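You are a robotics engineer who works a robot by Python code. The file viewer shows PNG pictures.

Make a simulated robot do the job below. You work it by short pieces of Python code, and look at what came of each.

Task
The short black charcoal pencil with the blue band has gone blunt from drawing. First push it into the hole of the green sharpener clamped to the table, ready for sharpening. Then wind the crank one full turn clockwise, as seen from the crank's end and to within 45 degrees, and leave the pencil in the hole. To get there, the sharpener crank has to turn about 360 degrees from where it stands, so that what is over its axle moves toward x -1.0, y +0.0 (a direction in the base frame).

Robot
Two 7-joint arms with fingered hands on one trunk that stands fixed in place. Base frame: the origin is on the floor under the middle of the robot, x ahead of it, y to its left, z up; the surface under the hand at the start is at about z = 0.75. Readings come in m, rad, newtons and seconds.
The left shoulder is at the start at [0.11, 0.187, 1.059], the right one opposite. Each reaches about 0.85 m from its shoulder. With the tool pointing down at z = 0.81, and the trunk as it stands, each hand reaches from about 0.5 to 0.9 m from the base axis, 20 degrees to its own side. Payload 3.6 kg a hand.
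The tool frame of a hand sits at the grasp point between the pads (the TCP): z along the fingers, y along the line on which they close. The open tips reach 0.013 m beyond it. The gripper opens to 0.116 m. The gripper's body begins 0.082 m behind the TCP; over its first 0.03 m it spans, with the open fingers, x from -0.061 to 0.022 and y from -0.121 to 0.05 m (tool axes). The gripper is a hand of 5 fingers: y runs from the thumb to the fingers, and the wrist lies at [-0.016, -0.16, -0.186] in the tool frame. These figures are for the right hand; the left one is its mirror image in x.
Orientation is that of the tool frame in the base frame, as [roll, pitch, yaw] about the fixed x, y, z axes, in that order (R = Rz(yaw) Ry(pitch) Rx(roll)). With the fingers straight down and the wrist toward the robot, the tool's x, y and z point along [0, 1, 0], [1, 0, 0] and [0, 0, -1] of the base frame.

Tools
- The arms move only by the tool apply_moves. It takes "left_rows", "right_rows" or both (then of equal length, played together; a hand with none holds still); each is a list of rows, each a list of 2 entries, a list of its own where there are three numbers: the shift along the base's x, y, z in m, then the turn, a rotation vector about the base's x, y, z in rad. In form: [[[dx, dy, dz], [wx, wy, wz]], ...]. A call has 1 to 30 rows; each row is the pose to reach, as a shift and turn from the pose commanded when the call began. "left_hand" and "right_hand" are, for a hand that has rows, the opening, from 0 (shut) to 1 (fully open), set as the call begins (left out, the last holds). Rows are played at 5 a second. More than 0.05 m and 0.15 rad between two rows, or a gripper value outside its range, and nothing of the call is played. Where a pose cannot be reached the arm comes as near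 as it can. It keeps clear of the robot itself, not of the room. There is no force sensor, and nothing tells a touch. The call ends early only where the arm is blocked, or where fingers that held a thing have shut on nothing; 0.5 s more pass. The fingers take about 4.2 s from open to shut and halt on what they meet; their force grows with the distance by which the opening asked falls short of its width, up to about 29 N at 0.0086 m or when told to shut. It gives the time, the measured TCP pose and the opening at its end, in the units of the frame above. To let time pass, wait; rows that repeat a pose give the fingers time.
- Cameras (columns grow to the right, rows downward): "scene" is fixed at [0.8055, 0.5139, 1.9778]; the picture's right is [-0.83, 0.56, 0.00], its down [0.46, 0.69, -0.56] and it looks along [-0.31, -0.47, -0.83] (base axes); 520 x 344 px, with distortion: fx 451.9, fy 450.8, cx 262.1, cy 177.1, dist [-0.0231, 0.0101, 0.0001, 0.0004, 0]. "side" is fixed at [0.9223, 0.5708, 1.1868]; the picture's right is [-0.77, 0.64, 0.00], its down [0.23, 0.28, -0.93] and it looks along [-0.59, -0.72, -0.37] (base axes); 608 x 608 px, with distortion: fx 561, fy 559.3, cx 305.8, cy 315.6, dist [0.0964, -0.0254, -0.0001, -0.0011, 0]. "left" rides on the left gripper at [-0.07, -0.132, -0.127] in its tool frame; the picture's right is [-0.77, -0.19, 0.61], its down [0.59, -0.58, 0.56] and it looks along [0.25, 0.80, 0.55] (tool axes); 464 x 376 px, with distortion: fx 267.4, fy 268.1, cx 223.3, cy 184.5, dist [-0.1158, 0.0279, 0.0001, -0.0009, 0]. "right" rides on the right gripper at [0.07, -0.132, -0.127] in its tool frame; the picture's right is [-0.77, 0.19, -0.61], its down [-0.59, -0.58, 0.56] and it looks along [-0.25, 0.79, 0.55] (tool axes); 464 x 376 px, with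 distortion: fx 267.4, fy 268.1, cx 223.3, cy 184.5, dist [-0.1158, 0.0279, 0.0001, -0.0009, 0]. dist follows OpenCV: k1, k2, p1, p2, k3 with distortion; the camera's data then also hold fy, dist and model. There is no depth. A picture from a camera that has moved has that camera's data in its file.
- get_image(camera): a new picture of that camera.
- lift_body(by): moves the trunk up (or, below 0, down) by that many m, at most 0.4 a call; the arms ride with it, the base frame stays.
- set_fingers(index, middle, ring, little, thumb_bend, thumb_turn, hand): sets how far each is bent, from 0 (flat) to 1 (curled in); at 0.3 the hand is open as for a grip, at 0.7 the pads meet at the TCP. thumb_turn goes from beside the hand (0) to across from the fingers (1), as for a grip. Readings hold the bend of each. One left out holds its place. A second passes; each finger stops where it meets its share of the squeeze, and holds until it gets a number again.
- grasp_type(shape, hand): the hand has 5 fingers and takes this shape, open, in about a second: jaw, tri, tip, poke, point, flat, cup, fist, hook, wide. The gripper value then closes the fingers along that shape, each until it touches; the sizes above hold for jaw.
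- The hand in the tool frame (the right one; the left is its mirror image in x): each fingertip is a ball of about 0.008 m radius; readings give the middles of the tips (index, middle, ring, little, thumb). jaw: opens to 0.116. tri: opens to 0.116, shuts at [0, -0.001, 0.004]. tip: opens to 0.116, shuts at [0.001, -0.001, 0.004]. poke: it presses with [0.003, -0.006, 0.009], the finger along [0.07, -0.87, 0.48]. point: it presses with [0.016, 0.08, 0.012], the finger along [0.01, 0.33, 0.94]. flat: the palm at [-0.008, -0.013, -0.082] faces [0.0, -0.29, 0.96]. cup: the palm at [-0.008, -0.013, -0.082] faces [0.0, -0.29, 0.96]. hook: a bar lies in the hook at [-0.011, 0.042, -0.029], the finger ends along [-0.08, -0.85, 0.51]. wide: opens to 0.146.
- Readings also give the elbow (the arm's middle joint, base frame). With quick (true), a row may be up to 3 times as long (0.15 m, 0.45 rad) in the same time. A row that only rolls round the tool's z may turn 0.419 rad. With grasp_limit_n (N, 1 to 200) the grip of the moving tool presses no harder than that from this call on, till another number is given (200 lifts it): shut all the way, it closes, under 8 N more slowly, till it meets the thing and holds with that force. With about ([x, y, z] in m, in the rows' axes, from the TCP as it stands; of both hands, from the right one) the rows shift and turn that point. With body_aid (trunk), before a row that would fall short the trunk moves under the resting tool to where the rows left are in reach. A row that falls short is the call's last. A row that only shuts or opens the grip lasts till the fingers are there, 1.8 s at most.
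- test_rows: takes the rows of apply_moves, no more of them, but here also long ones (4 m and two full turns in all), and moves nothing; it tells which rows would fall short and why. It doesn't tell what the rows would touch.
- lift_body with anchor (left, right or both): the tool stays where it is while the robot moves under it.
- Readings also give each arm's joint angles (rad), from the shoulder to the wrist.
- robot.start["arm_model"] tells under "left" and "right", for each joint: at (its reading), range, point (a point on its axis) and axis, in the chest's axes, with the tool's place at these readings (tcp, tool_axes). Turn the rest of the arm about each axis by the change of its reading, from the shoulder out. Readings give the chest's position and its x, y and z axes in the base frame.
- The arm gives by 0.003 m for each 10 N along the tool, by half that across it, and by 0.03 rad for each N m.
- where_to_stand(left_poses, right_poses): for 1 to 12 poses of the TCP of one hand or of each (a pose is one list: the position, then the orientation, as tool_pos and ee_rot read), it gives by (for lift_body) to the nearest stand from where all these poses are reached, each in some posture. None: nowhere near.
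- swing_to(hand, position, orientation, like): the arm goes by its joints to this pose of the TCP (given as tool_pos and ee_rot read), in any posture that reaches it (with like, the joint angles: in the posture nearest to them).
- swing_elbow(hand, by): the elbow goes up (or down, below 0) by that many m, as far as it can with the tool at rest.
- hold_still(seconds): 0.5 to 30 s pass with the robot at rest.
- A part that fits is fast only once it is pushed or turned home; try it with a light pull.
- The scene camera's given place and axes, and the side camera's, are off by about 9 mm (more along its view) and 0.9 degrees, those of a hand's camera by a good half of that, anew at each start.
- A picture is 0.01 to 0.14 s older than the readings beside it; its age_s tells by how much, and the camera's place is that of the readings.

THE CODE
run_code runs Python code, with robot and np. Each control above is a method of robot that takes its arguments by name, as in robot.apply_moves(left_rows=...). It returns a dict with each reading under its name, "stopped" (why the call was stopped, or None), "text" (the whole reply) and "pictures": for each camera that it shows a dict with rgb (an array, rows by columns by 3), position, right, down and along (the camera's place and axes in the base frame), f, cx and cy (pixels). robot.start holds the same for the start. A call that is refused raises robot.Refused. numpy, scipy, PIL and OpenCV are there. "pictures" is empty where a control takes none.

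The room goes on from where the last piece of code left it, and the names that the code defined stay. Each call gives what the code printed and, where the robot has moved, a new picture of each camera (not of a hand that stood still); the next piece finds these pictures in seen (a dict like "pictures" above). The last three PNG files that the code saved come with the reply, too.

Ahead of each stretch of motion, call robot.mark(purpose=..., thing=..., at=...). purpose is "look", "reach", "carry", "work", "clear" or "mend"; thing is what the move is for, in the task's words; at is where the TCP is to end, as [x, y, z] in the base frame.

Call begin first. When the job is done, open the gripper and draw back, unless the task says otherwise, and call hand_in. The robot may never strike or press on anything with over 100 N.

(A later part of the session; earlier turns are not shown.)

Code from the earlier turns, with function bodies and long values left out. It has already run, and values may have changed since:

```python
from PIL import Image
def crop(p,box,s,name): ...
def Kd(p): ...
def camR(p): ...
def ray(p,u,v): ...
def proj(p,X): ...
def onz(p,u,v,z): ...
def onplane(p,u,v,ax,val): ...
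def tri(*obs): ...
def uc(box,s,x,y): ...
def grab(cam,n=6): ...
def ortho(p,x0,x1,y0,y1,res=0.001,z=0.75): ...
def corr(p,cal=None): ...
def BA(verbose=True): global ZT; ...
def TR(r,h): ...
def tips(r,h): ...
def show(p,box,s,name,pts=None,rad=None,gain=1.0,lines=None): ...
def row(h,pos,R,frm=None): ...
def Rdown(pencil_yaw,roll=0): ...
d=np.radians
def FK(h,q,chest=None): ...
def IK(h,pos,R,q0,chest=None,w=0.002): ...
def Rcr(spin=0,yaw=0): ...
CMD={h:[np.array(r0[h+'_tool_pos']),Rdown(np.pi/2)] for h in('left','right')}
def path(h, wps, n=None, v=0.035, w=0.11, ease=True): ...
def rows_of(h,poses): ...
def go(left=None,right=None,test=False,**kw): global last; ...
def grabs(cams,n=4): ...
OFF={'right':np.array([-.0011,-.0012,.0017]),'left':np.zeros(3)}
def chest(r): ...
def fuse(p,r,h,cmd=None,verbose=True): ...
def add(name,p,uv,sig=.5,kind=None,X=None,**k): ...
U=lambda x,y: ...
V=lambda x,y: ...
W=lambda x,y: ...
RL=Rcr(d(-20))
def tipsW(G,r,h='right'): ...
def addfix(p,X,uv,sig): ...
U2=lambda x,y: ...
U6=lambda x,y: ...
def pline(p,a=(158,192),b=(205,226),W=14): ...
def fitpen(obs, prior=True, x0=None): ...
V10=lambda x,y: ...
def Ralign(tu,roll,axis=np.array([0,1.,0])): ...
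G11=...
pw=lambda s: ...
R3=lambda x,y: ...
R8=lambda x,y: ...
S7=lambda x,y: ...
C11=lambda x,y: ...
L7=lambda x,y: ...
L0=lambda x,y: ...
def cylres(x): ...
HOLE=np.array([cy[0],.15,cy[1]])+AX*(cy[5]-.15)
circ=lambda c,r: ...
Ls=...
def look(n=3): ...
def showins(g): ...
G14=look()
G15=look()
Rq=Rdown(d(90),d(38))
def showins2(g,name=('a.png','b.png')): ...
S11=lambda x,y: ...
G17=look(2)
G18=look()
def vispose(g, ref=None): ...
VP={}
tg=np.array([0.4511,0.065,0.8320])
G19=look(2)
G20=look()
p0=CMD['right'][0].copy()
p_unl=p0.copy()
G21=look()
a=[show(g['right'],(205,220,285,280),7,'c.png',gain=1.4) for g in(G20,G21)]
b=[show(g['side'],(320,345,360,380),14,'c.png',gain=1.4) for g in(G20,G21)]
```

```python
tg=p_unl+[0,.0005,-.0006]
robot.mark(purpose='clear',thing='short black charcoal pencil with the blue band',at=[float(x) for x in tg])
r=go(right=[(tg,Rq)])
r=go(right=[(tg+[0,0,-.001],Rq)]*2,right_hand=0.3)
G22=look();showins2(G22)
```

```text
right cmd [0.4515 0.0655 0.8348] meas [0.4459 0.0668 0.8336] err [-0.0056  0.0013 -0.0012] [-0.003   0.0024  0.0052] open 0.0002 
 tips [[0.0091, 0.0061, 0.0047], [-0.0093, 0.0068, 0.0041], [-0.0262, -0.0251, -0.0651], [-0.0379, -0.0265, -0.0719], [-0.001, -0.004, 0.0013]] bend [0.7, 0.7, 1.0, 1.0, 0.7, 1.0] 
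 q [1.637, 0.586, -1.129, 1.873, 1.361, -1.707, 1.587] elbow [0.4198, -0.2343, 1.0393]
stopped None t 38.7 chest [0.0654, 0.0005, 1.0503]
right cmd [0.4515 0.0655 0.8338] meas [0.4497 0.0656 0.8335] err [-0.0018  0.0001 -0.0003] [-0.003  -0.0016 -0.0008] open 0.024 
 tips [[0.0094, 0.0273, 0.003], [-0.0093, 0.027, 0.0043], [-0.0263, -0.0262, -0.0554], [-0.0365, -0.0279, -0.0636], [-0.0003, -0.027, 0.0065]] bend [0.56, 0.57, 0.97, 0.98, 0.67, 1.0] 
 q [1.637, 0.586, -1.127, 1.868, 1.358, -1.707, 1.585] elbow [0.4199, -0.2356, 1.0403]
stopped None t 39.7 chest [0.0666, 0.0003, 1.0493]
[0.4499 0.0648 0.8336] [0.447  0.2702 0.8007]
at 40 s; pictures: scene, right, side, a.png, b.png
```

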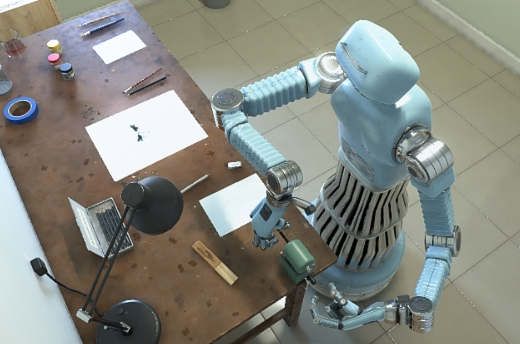

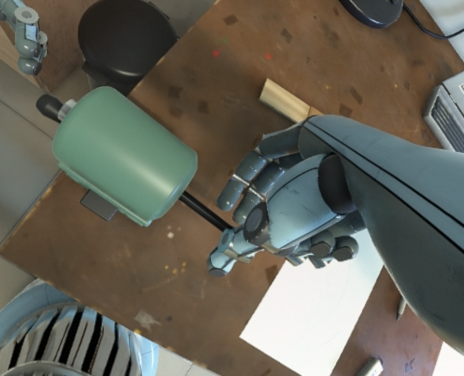

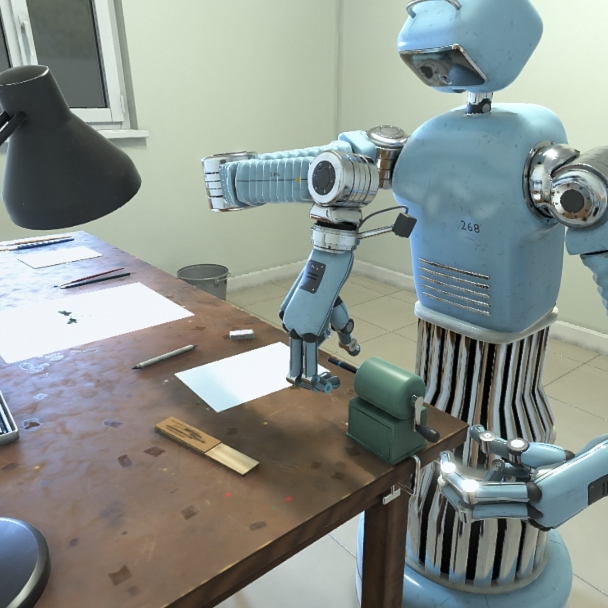

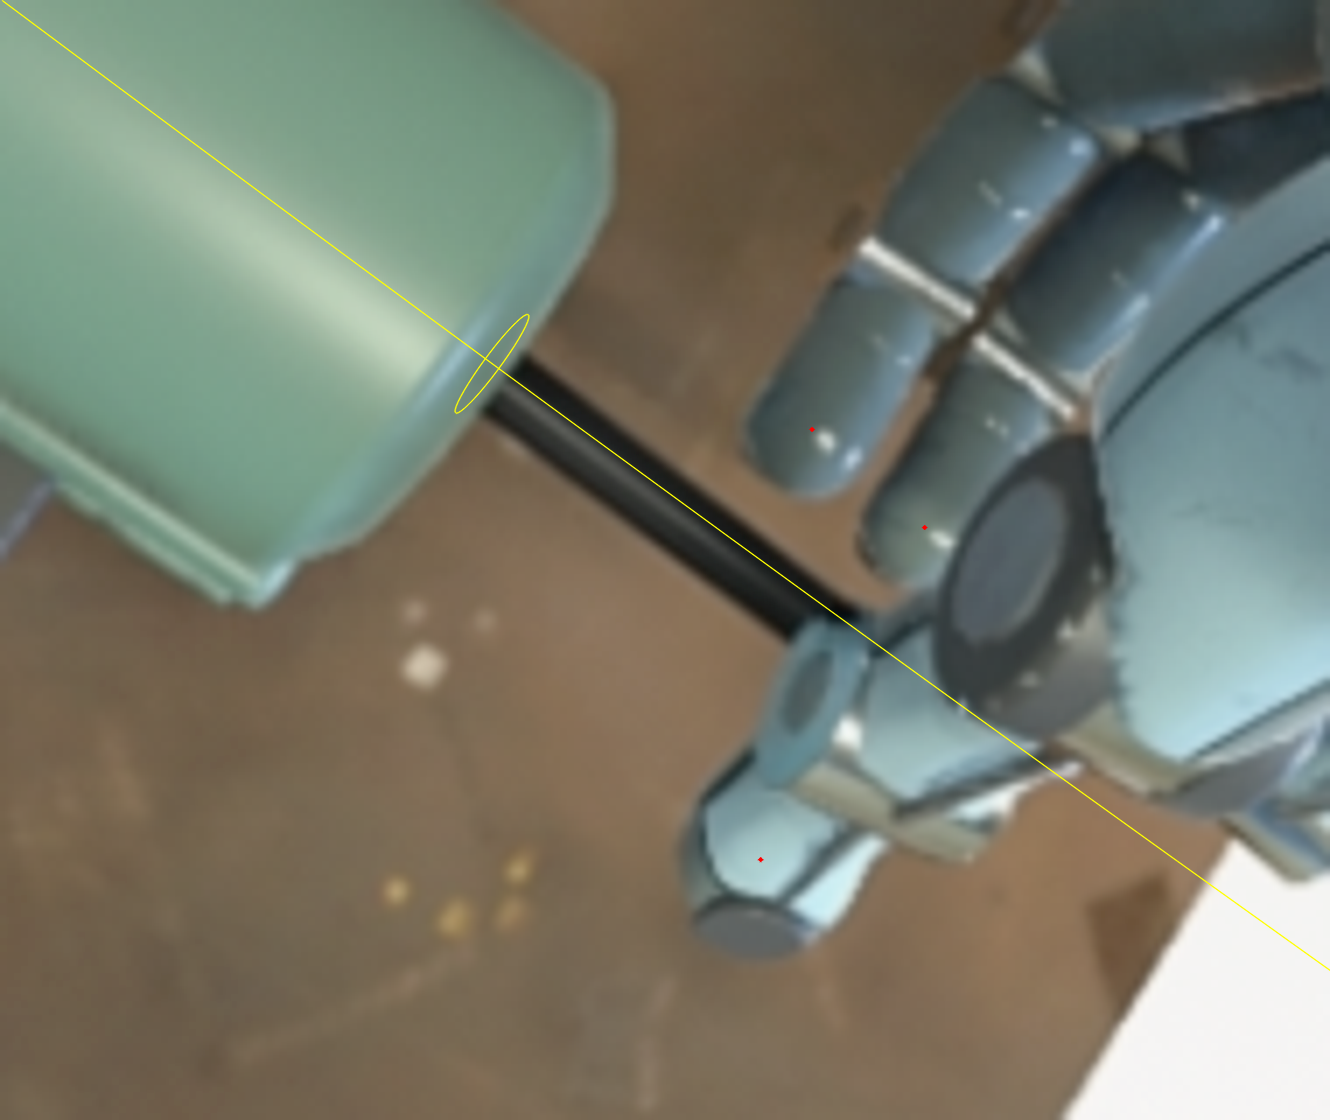

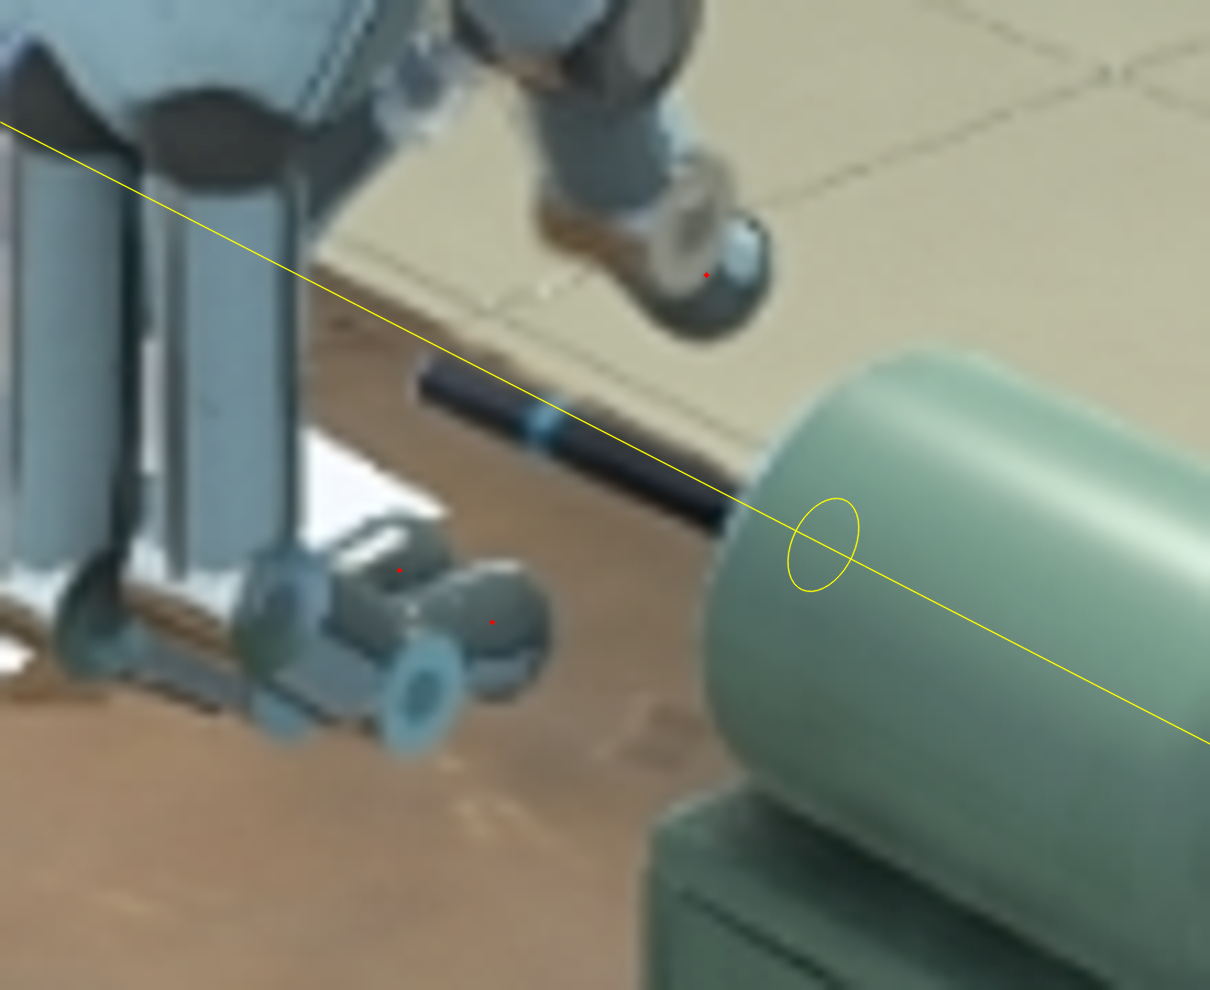

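```python
g=G11
KB,e=tri((corr(g['side']),*S7(1180,845)),(corr(g['left']),*L7(360,482)),(corr(VP['G15']),*uc((50,100),6,74,200)),(corr(g['scene']),*C11(803,1003)));print(KB,e)
AXL=np.array([0.4503,KB[1],0.8346]);print(KB-AXL,np.linalg.norm(KB-AXL),np.degrees(np.arctan2((KB-AXL)[0],-(KB-AXL)[2])))
Lk=[circ(KB,.008),circ(np.array([KB[0],.2045,KB[2]]),.004),circ(np.array([AXL[0],.2038,AXL[2]]),.0075),circ(np.array([AXL[0],.2038,AXL[2]]),np.linalg.norm(KB-AXL)),np.array([KB+[0,-.025,0],KB+[0,.008,0]])]
show(G22['left'],(200,190,340,330),8,'a.png',[KB],.008,gain=1.5,lines=Lk)
show(G22['side'],(385,375,465,465),12,'b.png',[KB],.008,gain=1.3,lines=Lk)
show(VP['G15'],(30,100,130,190),10,'c.png',[KB],.008,gain=1.3,lines=Lk);
```

```text
[0.4499 0.2262 0.7993] [0.0019, 0.0009, 0.0005, 0.0017]
[-0.0004  0.     -0.0353] 0.035310447988272216 -0.5783379553925512
at 40 s; pictures: a.png, b.png, c.png
```

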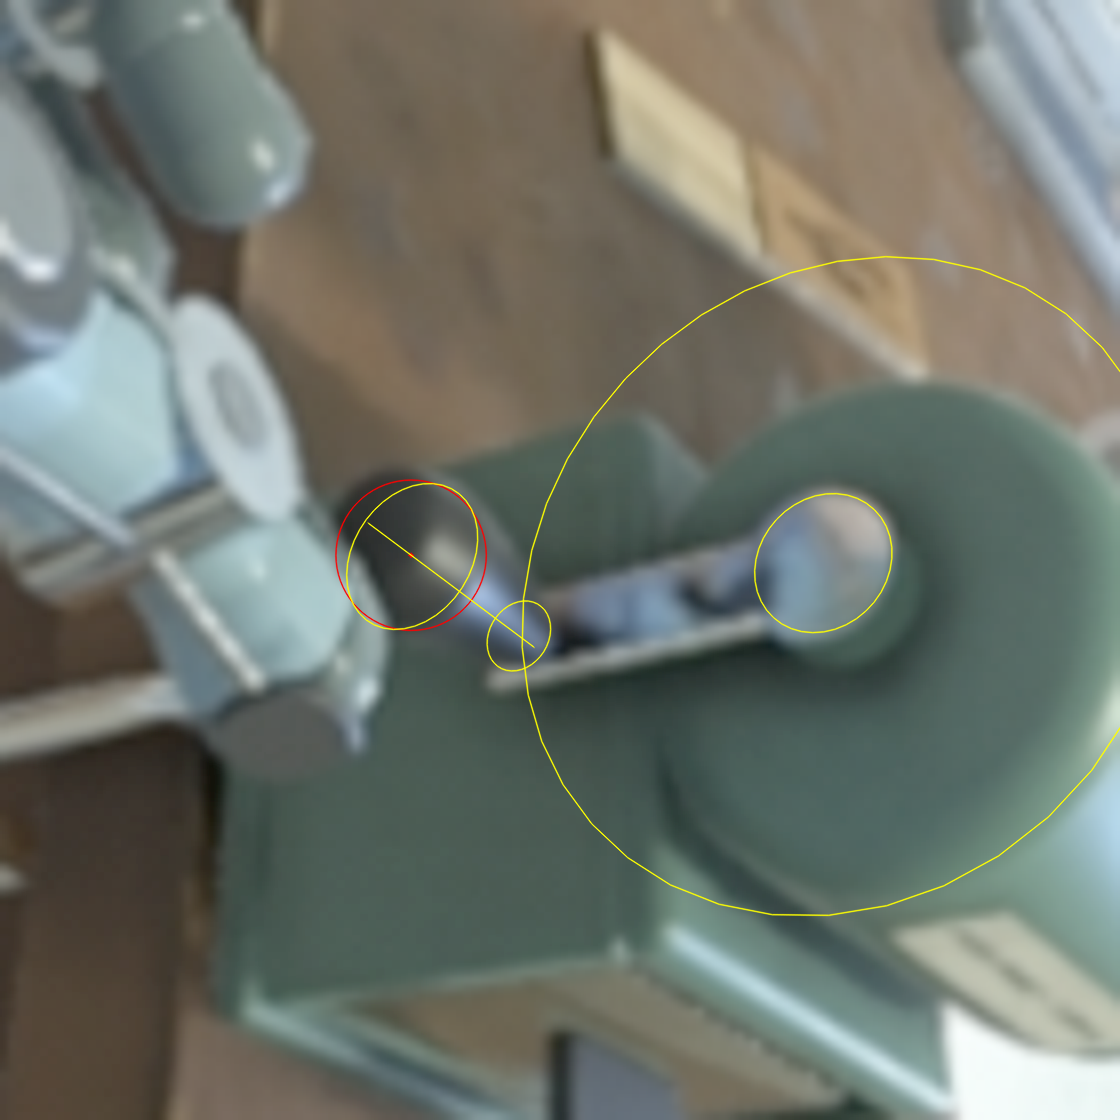

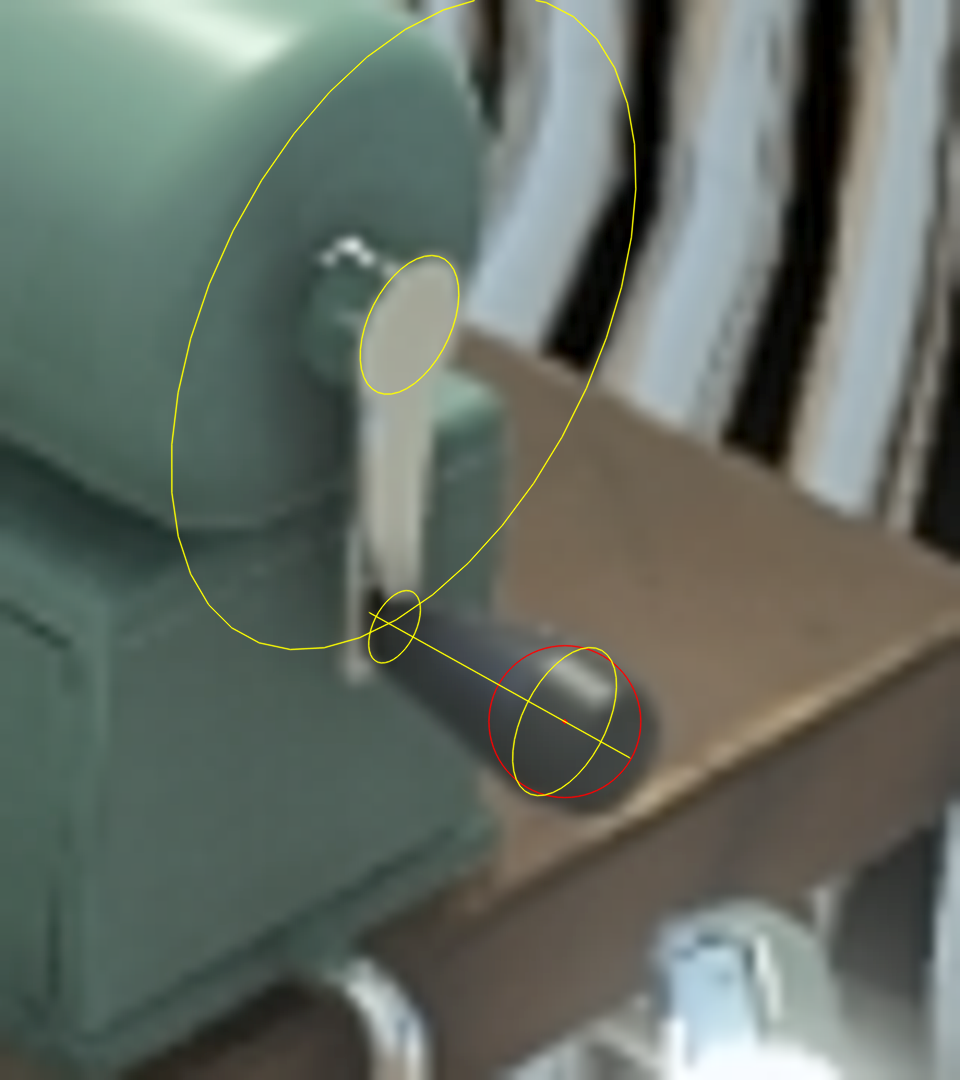

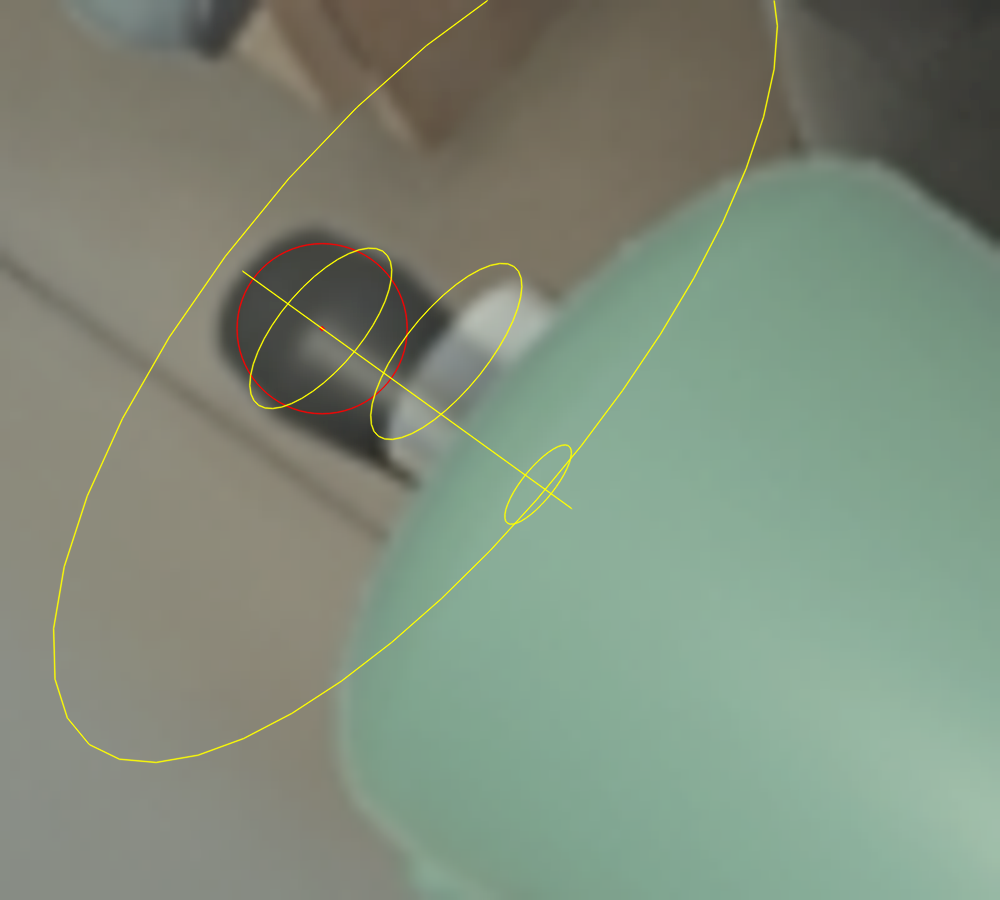

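```python
OFF['left']=np.array([-0.0009,0.0008,0.001])
kg=np.array([KB[0],0.2245,KB[2]])-RL@np.array([0,0.0012,0])-OFF['left'];print(kg)
p0=CMD['right'][0].copy()
pr_=path('right',[(p0-0.025*Rq[:,2]+[0,-.008,0],Rq),([0.485,-0.02,0.885],Rq)],n=7)
pl_=path('left',[(kg+[0,.022,0],RL),(kg,RL)],n=7)
a=robot.test_rows(left_rows=rows_of('left',pl_),right_rows=rows_of('right',pr_))['text'];print(a)
if a.startswith('every'):
    robot.mark(purpose='reach',thing='sharpener crank',at=[float(x) for x in kg])
    r=go(left=pl_,right=pr_,left_hand=0.26)
    G23=look()
    def showcr(g):
        T=list(tipsW(g,g['r'],'left')[[0,1,4]])
        show(g['left'],(170,130,370,320),6,'a.png',T,gain=1.5,lines=Lk)
        show(g['side'],(320,340,490,480),8,'b.png',T,gain=1.3,lines=Lk+[Ls[4]])
    showcr(G23)
```

```text
[0.4497 0.2237 0.7987]
every row is in reach
left fingertips at the last pose, as now bent (base frame): [[0.478, 0.22, 0.799], [0.471, 0.219, 0.781], [0.415, 0.275, 0.786], [0.409, 0.284, 0.775], [0.424, 0.22, 0.809]]
right fingertips at the last pose, as now bent (base frame): [[0.503, -0.01, 0.864], [0.502, -0.028, 0.865], [0.498, -0.045, 0.944], [0.501, -0.056, 0.952], [0.459, -0.019, 0.896]]
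left cmd [0.4497 0.2237 0.7987] meas [0.4498 0.2245 0.7986] err [ 0.0001  0.0008 -0.0001] [ 0.0038 -0.0043  0.0009] open 0.03 
 tips [[-0.0093, 0.0231, 0.004], [0.0098, 0.0233, 0.0052], [0.025, -0.0268, -0.0498], [0.0361, -0.0288, -0.0596], [-0.0004, -0.0239, 0.004]] bend [0.6, 0.6, 0.94, 0.96, 0.6, 1.0] 
 q [-0.031, 0.325, 0.55, 2.035, 1.578, -1.248, 0.742] elbow [0.0342, 0.3098, 0.7604]
right cmd [ 0.485 -0.02   0.885] meas [ 0.4856 -0.02    0.8844] err [ 0.0006 -0.     -0.0006] [-0.002  -0.0016 -0.0008] open 0.0362 
 tips [[0.0084, 0.0248, 0.0038], [-0.0095, 0.025, 0.0047], [-0.0252, -0.0259, -0.0514], [-0.0375, -0.0294, -0.0604], [-0.0002, -0.0263, 0.004]] bend [0.58, 0.58, 0.95, 0.96, 0.57, 1.0] 
 q [1.625, 0.836, -1.009, 1.892, 1.466, -1.749, 1.374] elbow [0.3994, -0.3087, 1.0717]
stopped None t 41.6 chest [0.0663, 0.0002, 1.0493]
[ 0.4852 -0.0205  0.8846] [0.45   0.2243 0.7989]
at 42 s; pictures: scene, right, left, side, a.png, b.png
```

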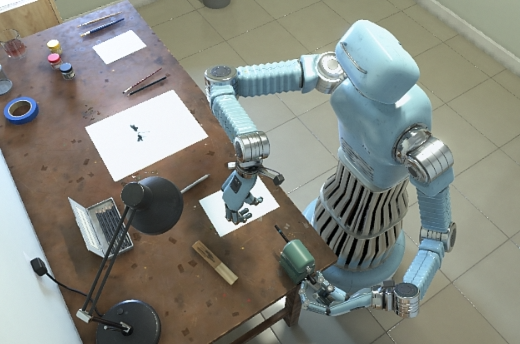

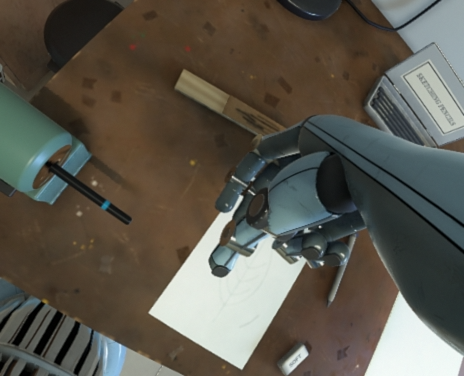

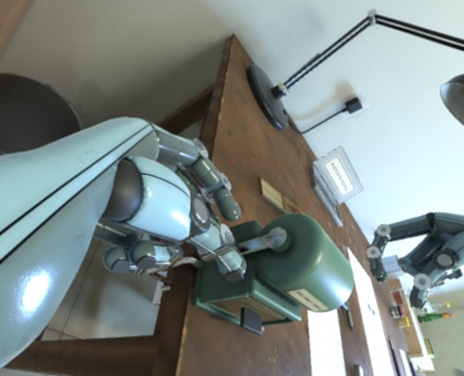

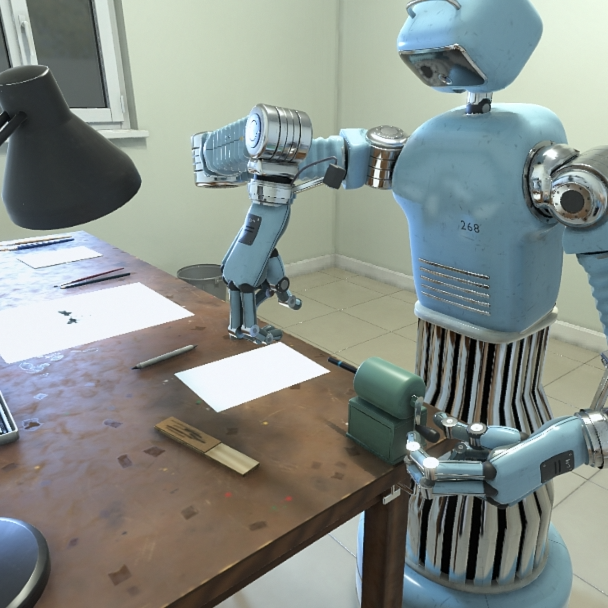

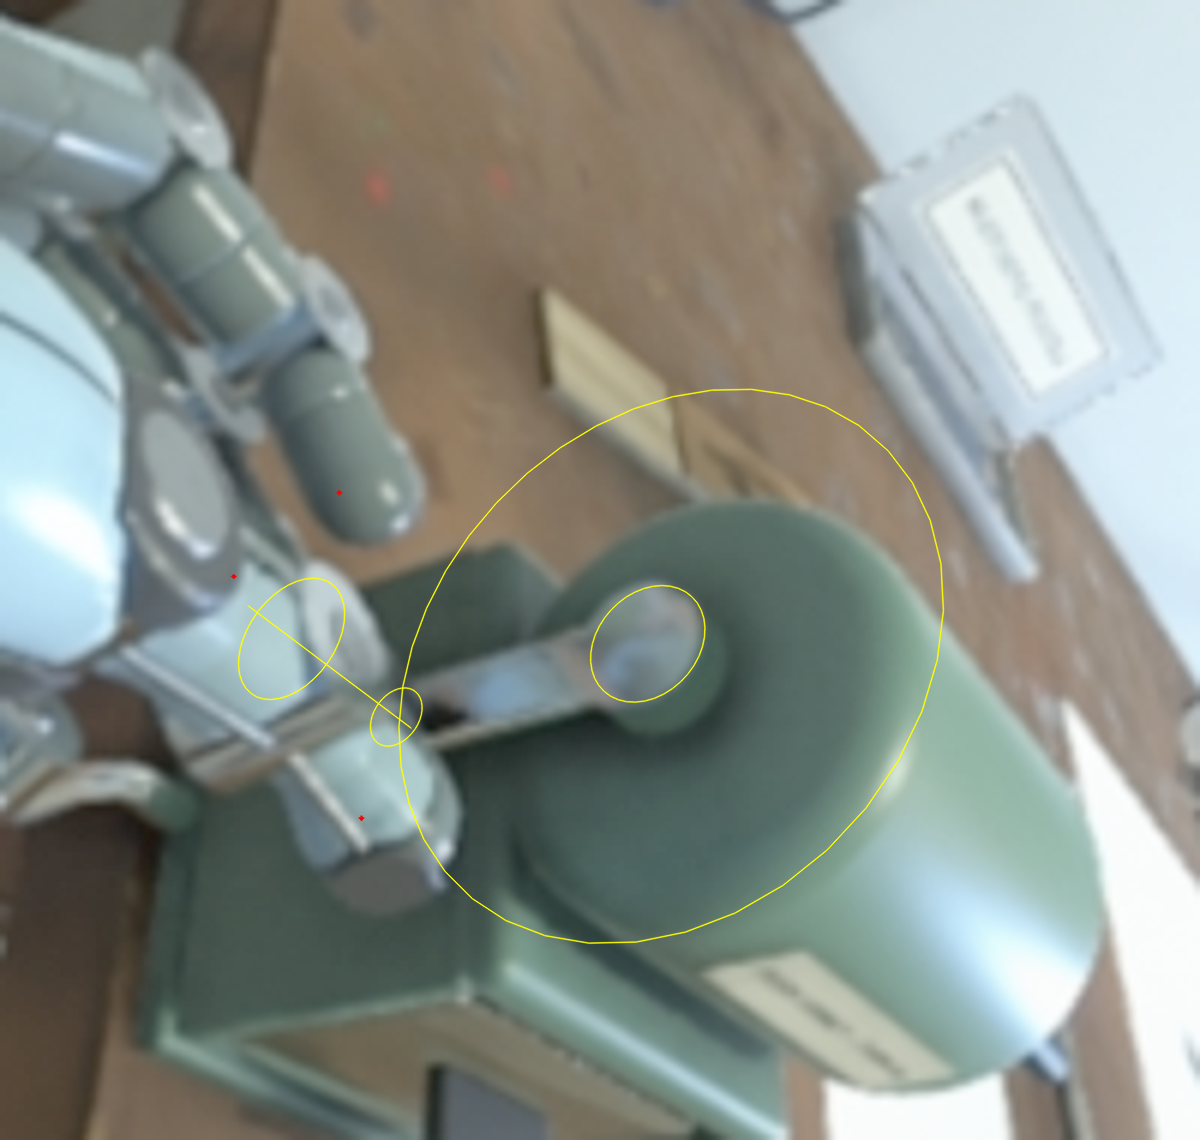

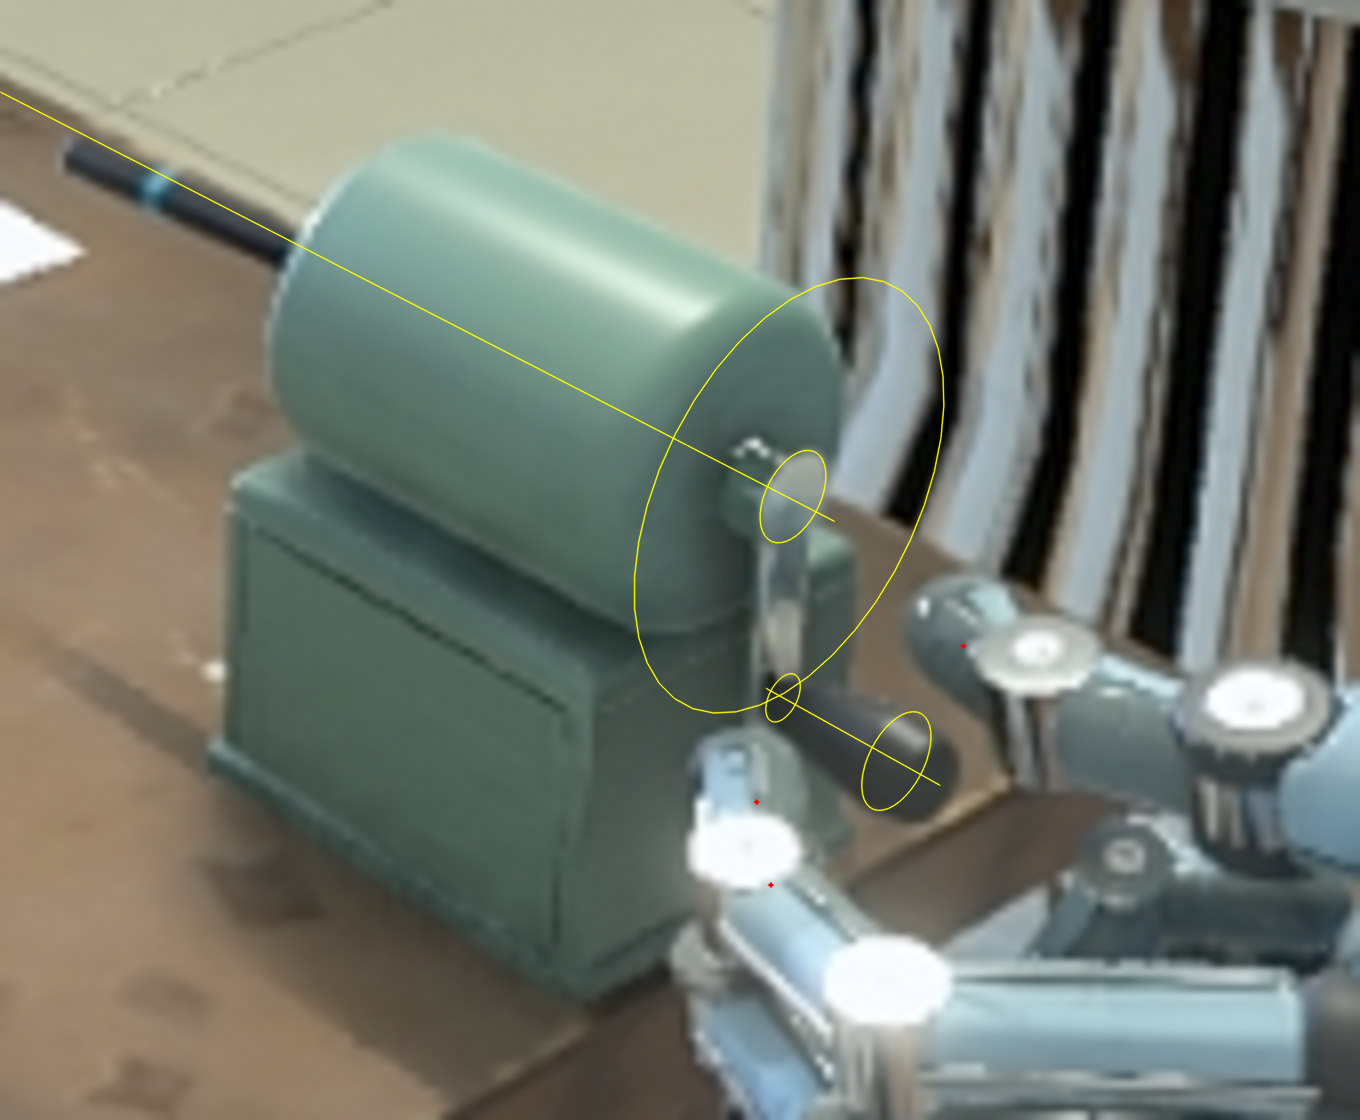

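```python
kg2=CMD['left'][0]+[-0.0011,0,-0.0020]
r=go(left=[(kg2,RL)]*2,left_hand=0.0,grasp_limit_n=8)
G24=look();showcr(G24)
```

```text
left cmd [0.4486 0.2237 0.7967] meas [0.448  0.2235 0.7979] err [-0.0006 -0.0002  0.0012] [ 0.0028 -0.0023  0.0001] open 0.0096 
 tips [[-0.0102, 0.0127, 0.0053], [0.01, 0.0131, 0.004], [0.025, -0.0268, -0.0498], [0.0361, -0.0288, -0.0596], [-0.0001, -0.0142, 0.0044]] bend [0.66, 0.67, 0.94, 0.96, 0.67, 1.0] 
 q [-0.038, 0.319, 0.55, 2.035, 1.58, -1.248, 0.733] elbow [0.0324, 0.3034, 0.7568]
stopped None t 42.5 chest [0.0664, 0.0002, 1.0493]
[ 0.4852 -0.0201  0.8847] [0.4486 0.2235 0.7973]
at 42 s; pictures: scene, left, side, a.png, b.png
```

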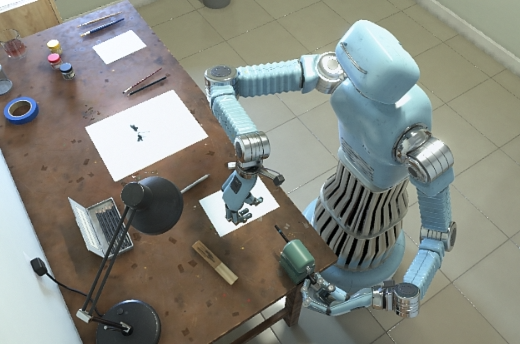

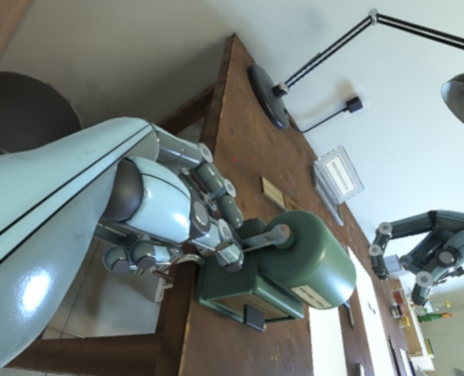

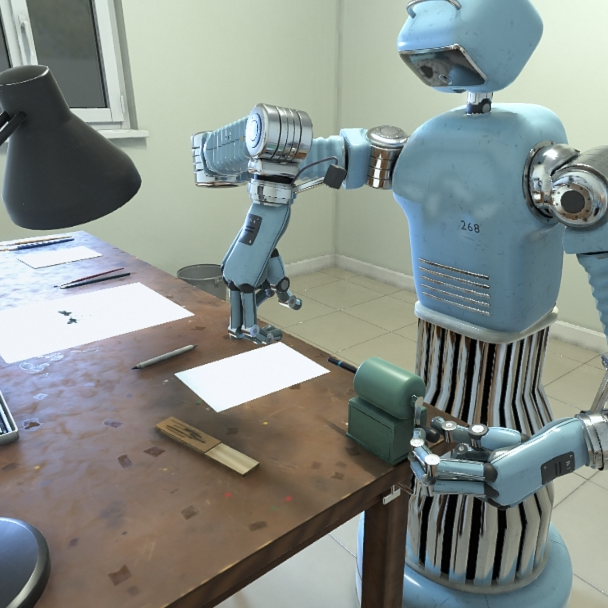

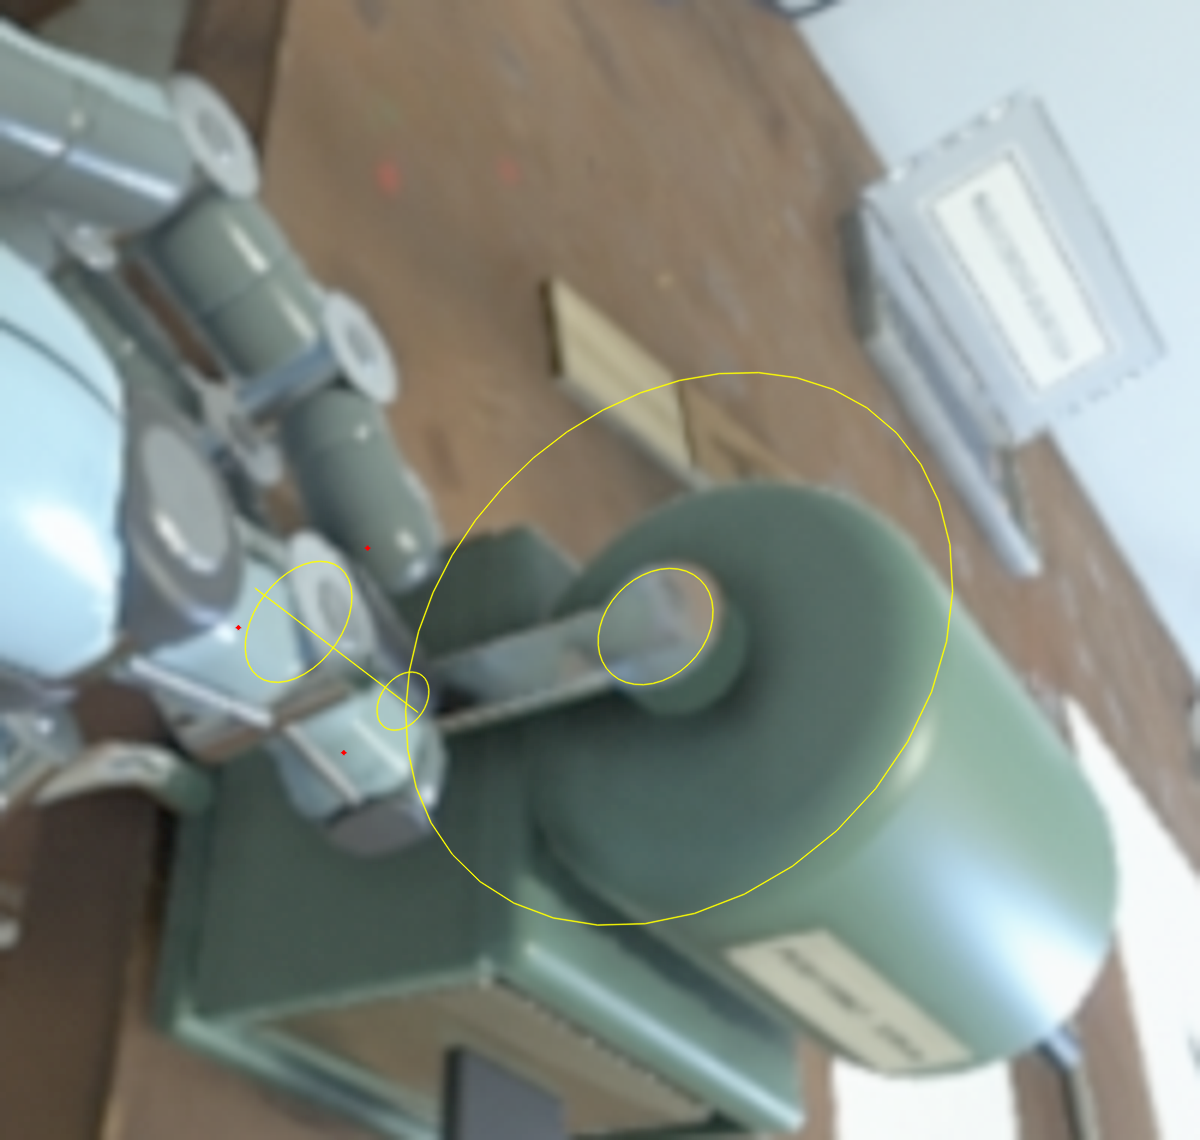

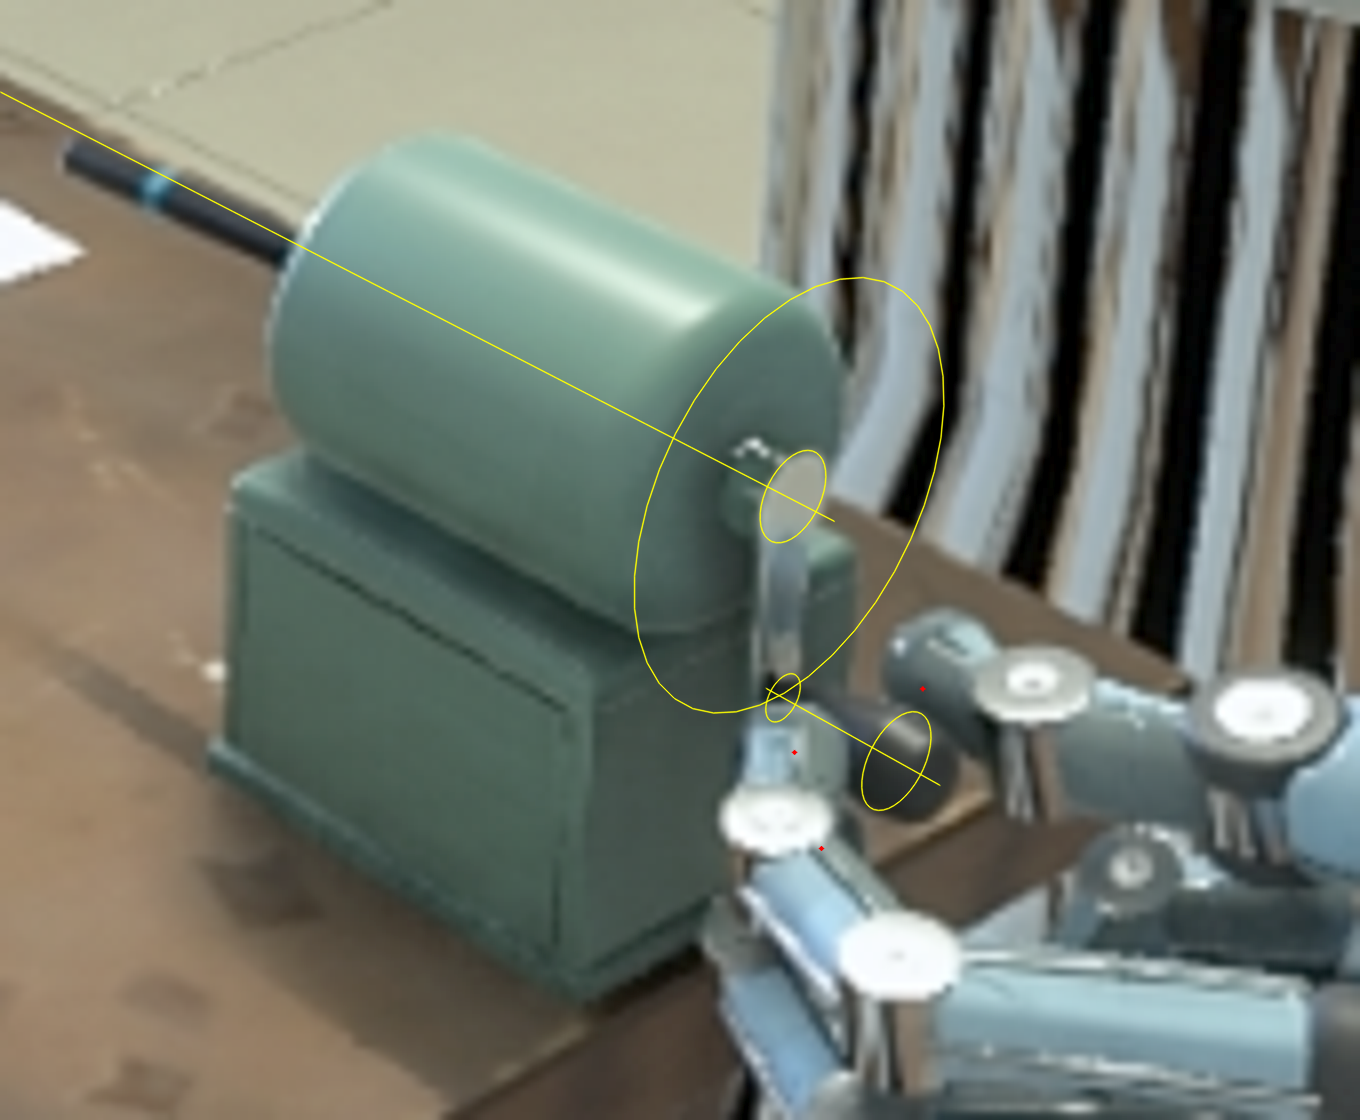

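```python
RC=0.0352;K0=CMD['left'][0].copy()
def kp(a): return (K0+[RC*np.sin(d(a)),0,RC*(1-np.cos(d(a)))],RL)
go(left=[kp(a) for a in np.arange(12,361,12)],test=True)
robot.mark(purpose='work',thing='sharpener crank',at=[float(x) for x in kp(120)[0]])
r=go(left=[kp(a) for a in [1,5,13,24,36,48,60,72,84,96,108,120]])
G25=look(2)
def setLk(a):
    global Lk
    k=np.array([AXL[0]+RC*np.sin(d(a)),.2275,AXL[2]-RC*np.cos(d(a))])
    Lk=[circ(k,.008),circ(np.array([k[0],.2045,k[2]]),.004),circ(np.array([AXL[0],.2038,AXL[2]]),.0075),np.array([k+[0,-.025,0],k+[0,.008,0]])]
def showcr(g):
    T=list(tipsW(g,g['r'],'left')[[0,1,4]])
    show(g['left'],(120,130,370,376),4,'a.png',T,gain=1.5,lines=Lk)
    show(g['side'],(320,330,490,480),7,'b.png',T,gain=1.3,lines=Lk+[Ls[4]])
setLk(120);showcr(G25)
```

```text
every row is in reach
left fingertips at the last pose, as now bent (base frame): [[0.464, 0.219, 0.803], [0.457, 0.22, 0.784], [0.414, 0.274, 0.784], [0.408, 0.284, 0.773], [0.435, 0.22, 0.803]]
left cmd [0.4791 0.2237 0.8495] meas [0.4809 0.2236 0.8522] err [ 0.0018 -0.0001  0.0027] [ 0.0021 -0.0053  0.0042] open 0.0069 
 tips [[-0.0078, 0.005, 0.0038], [0.0092, 0.014, 0.0061], [0.0253, -0.0247, -0.065], [0.0381, -0.0268, -0.0723], [-0.0007, -0.0111, 0.002]] bend [0.71, 0.65, 1.0, 1.0, 0.67, 1.0] 
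 q [0.082, 0.41, 0.559, 2.075, 1.538, -1.255, 0.93] elbow [0.0782, 0.3303, 0.7656]
stopped None t 45.4 chest [0.067, -0.0, 1.0497]
[ 0.4857 -0.0205  0.884 ] [0.4804 0.2238 0.8509]
at 45 s; pictures: scene, left, side, a.png, b.png
```

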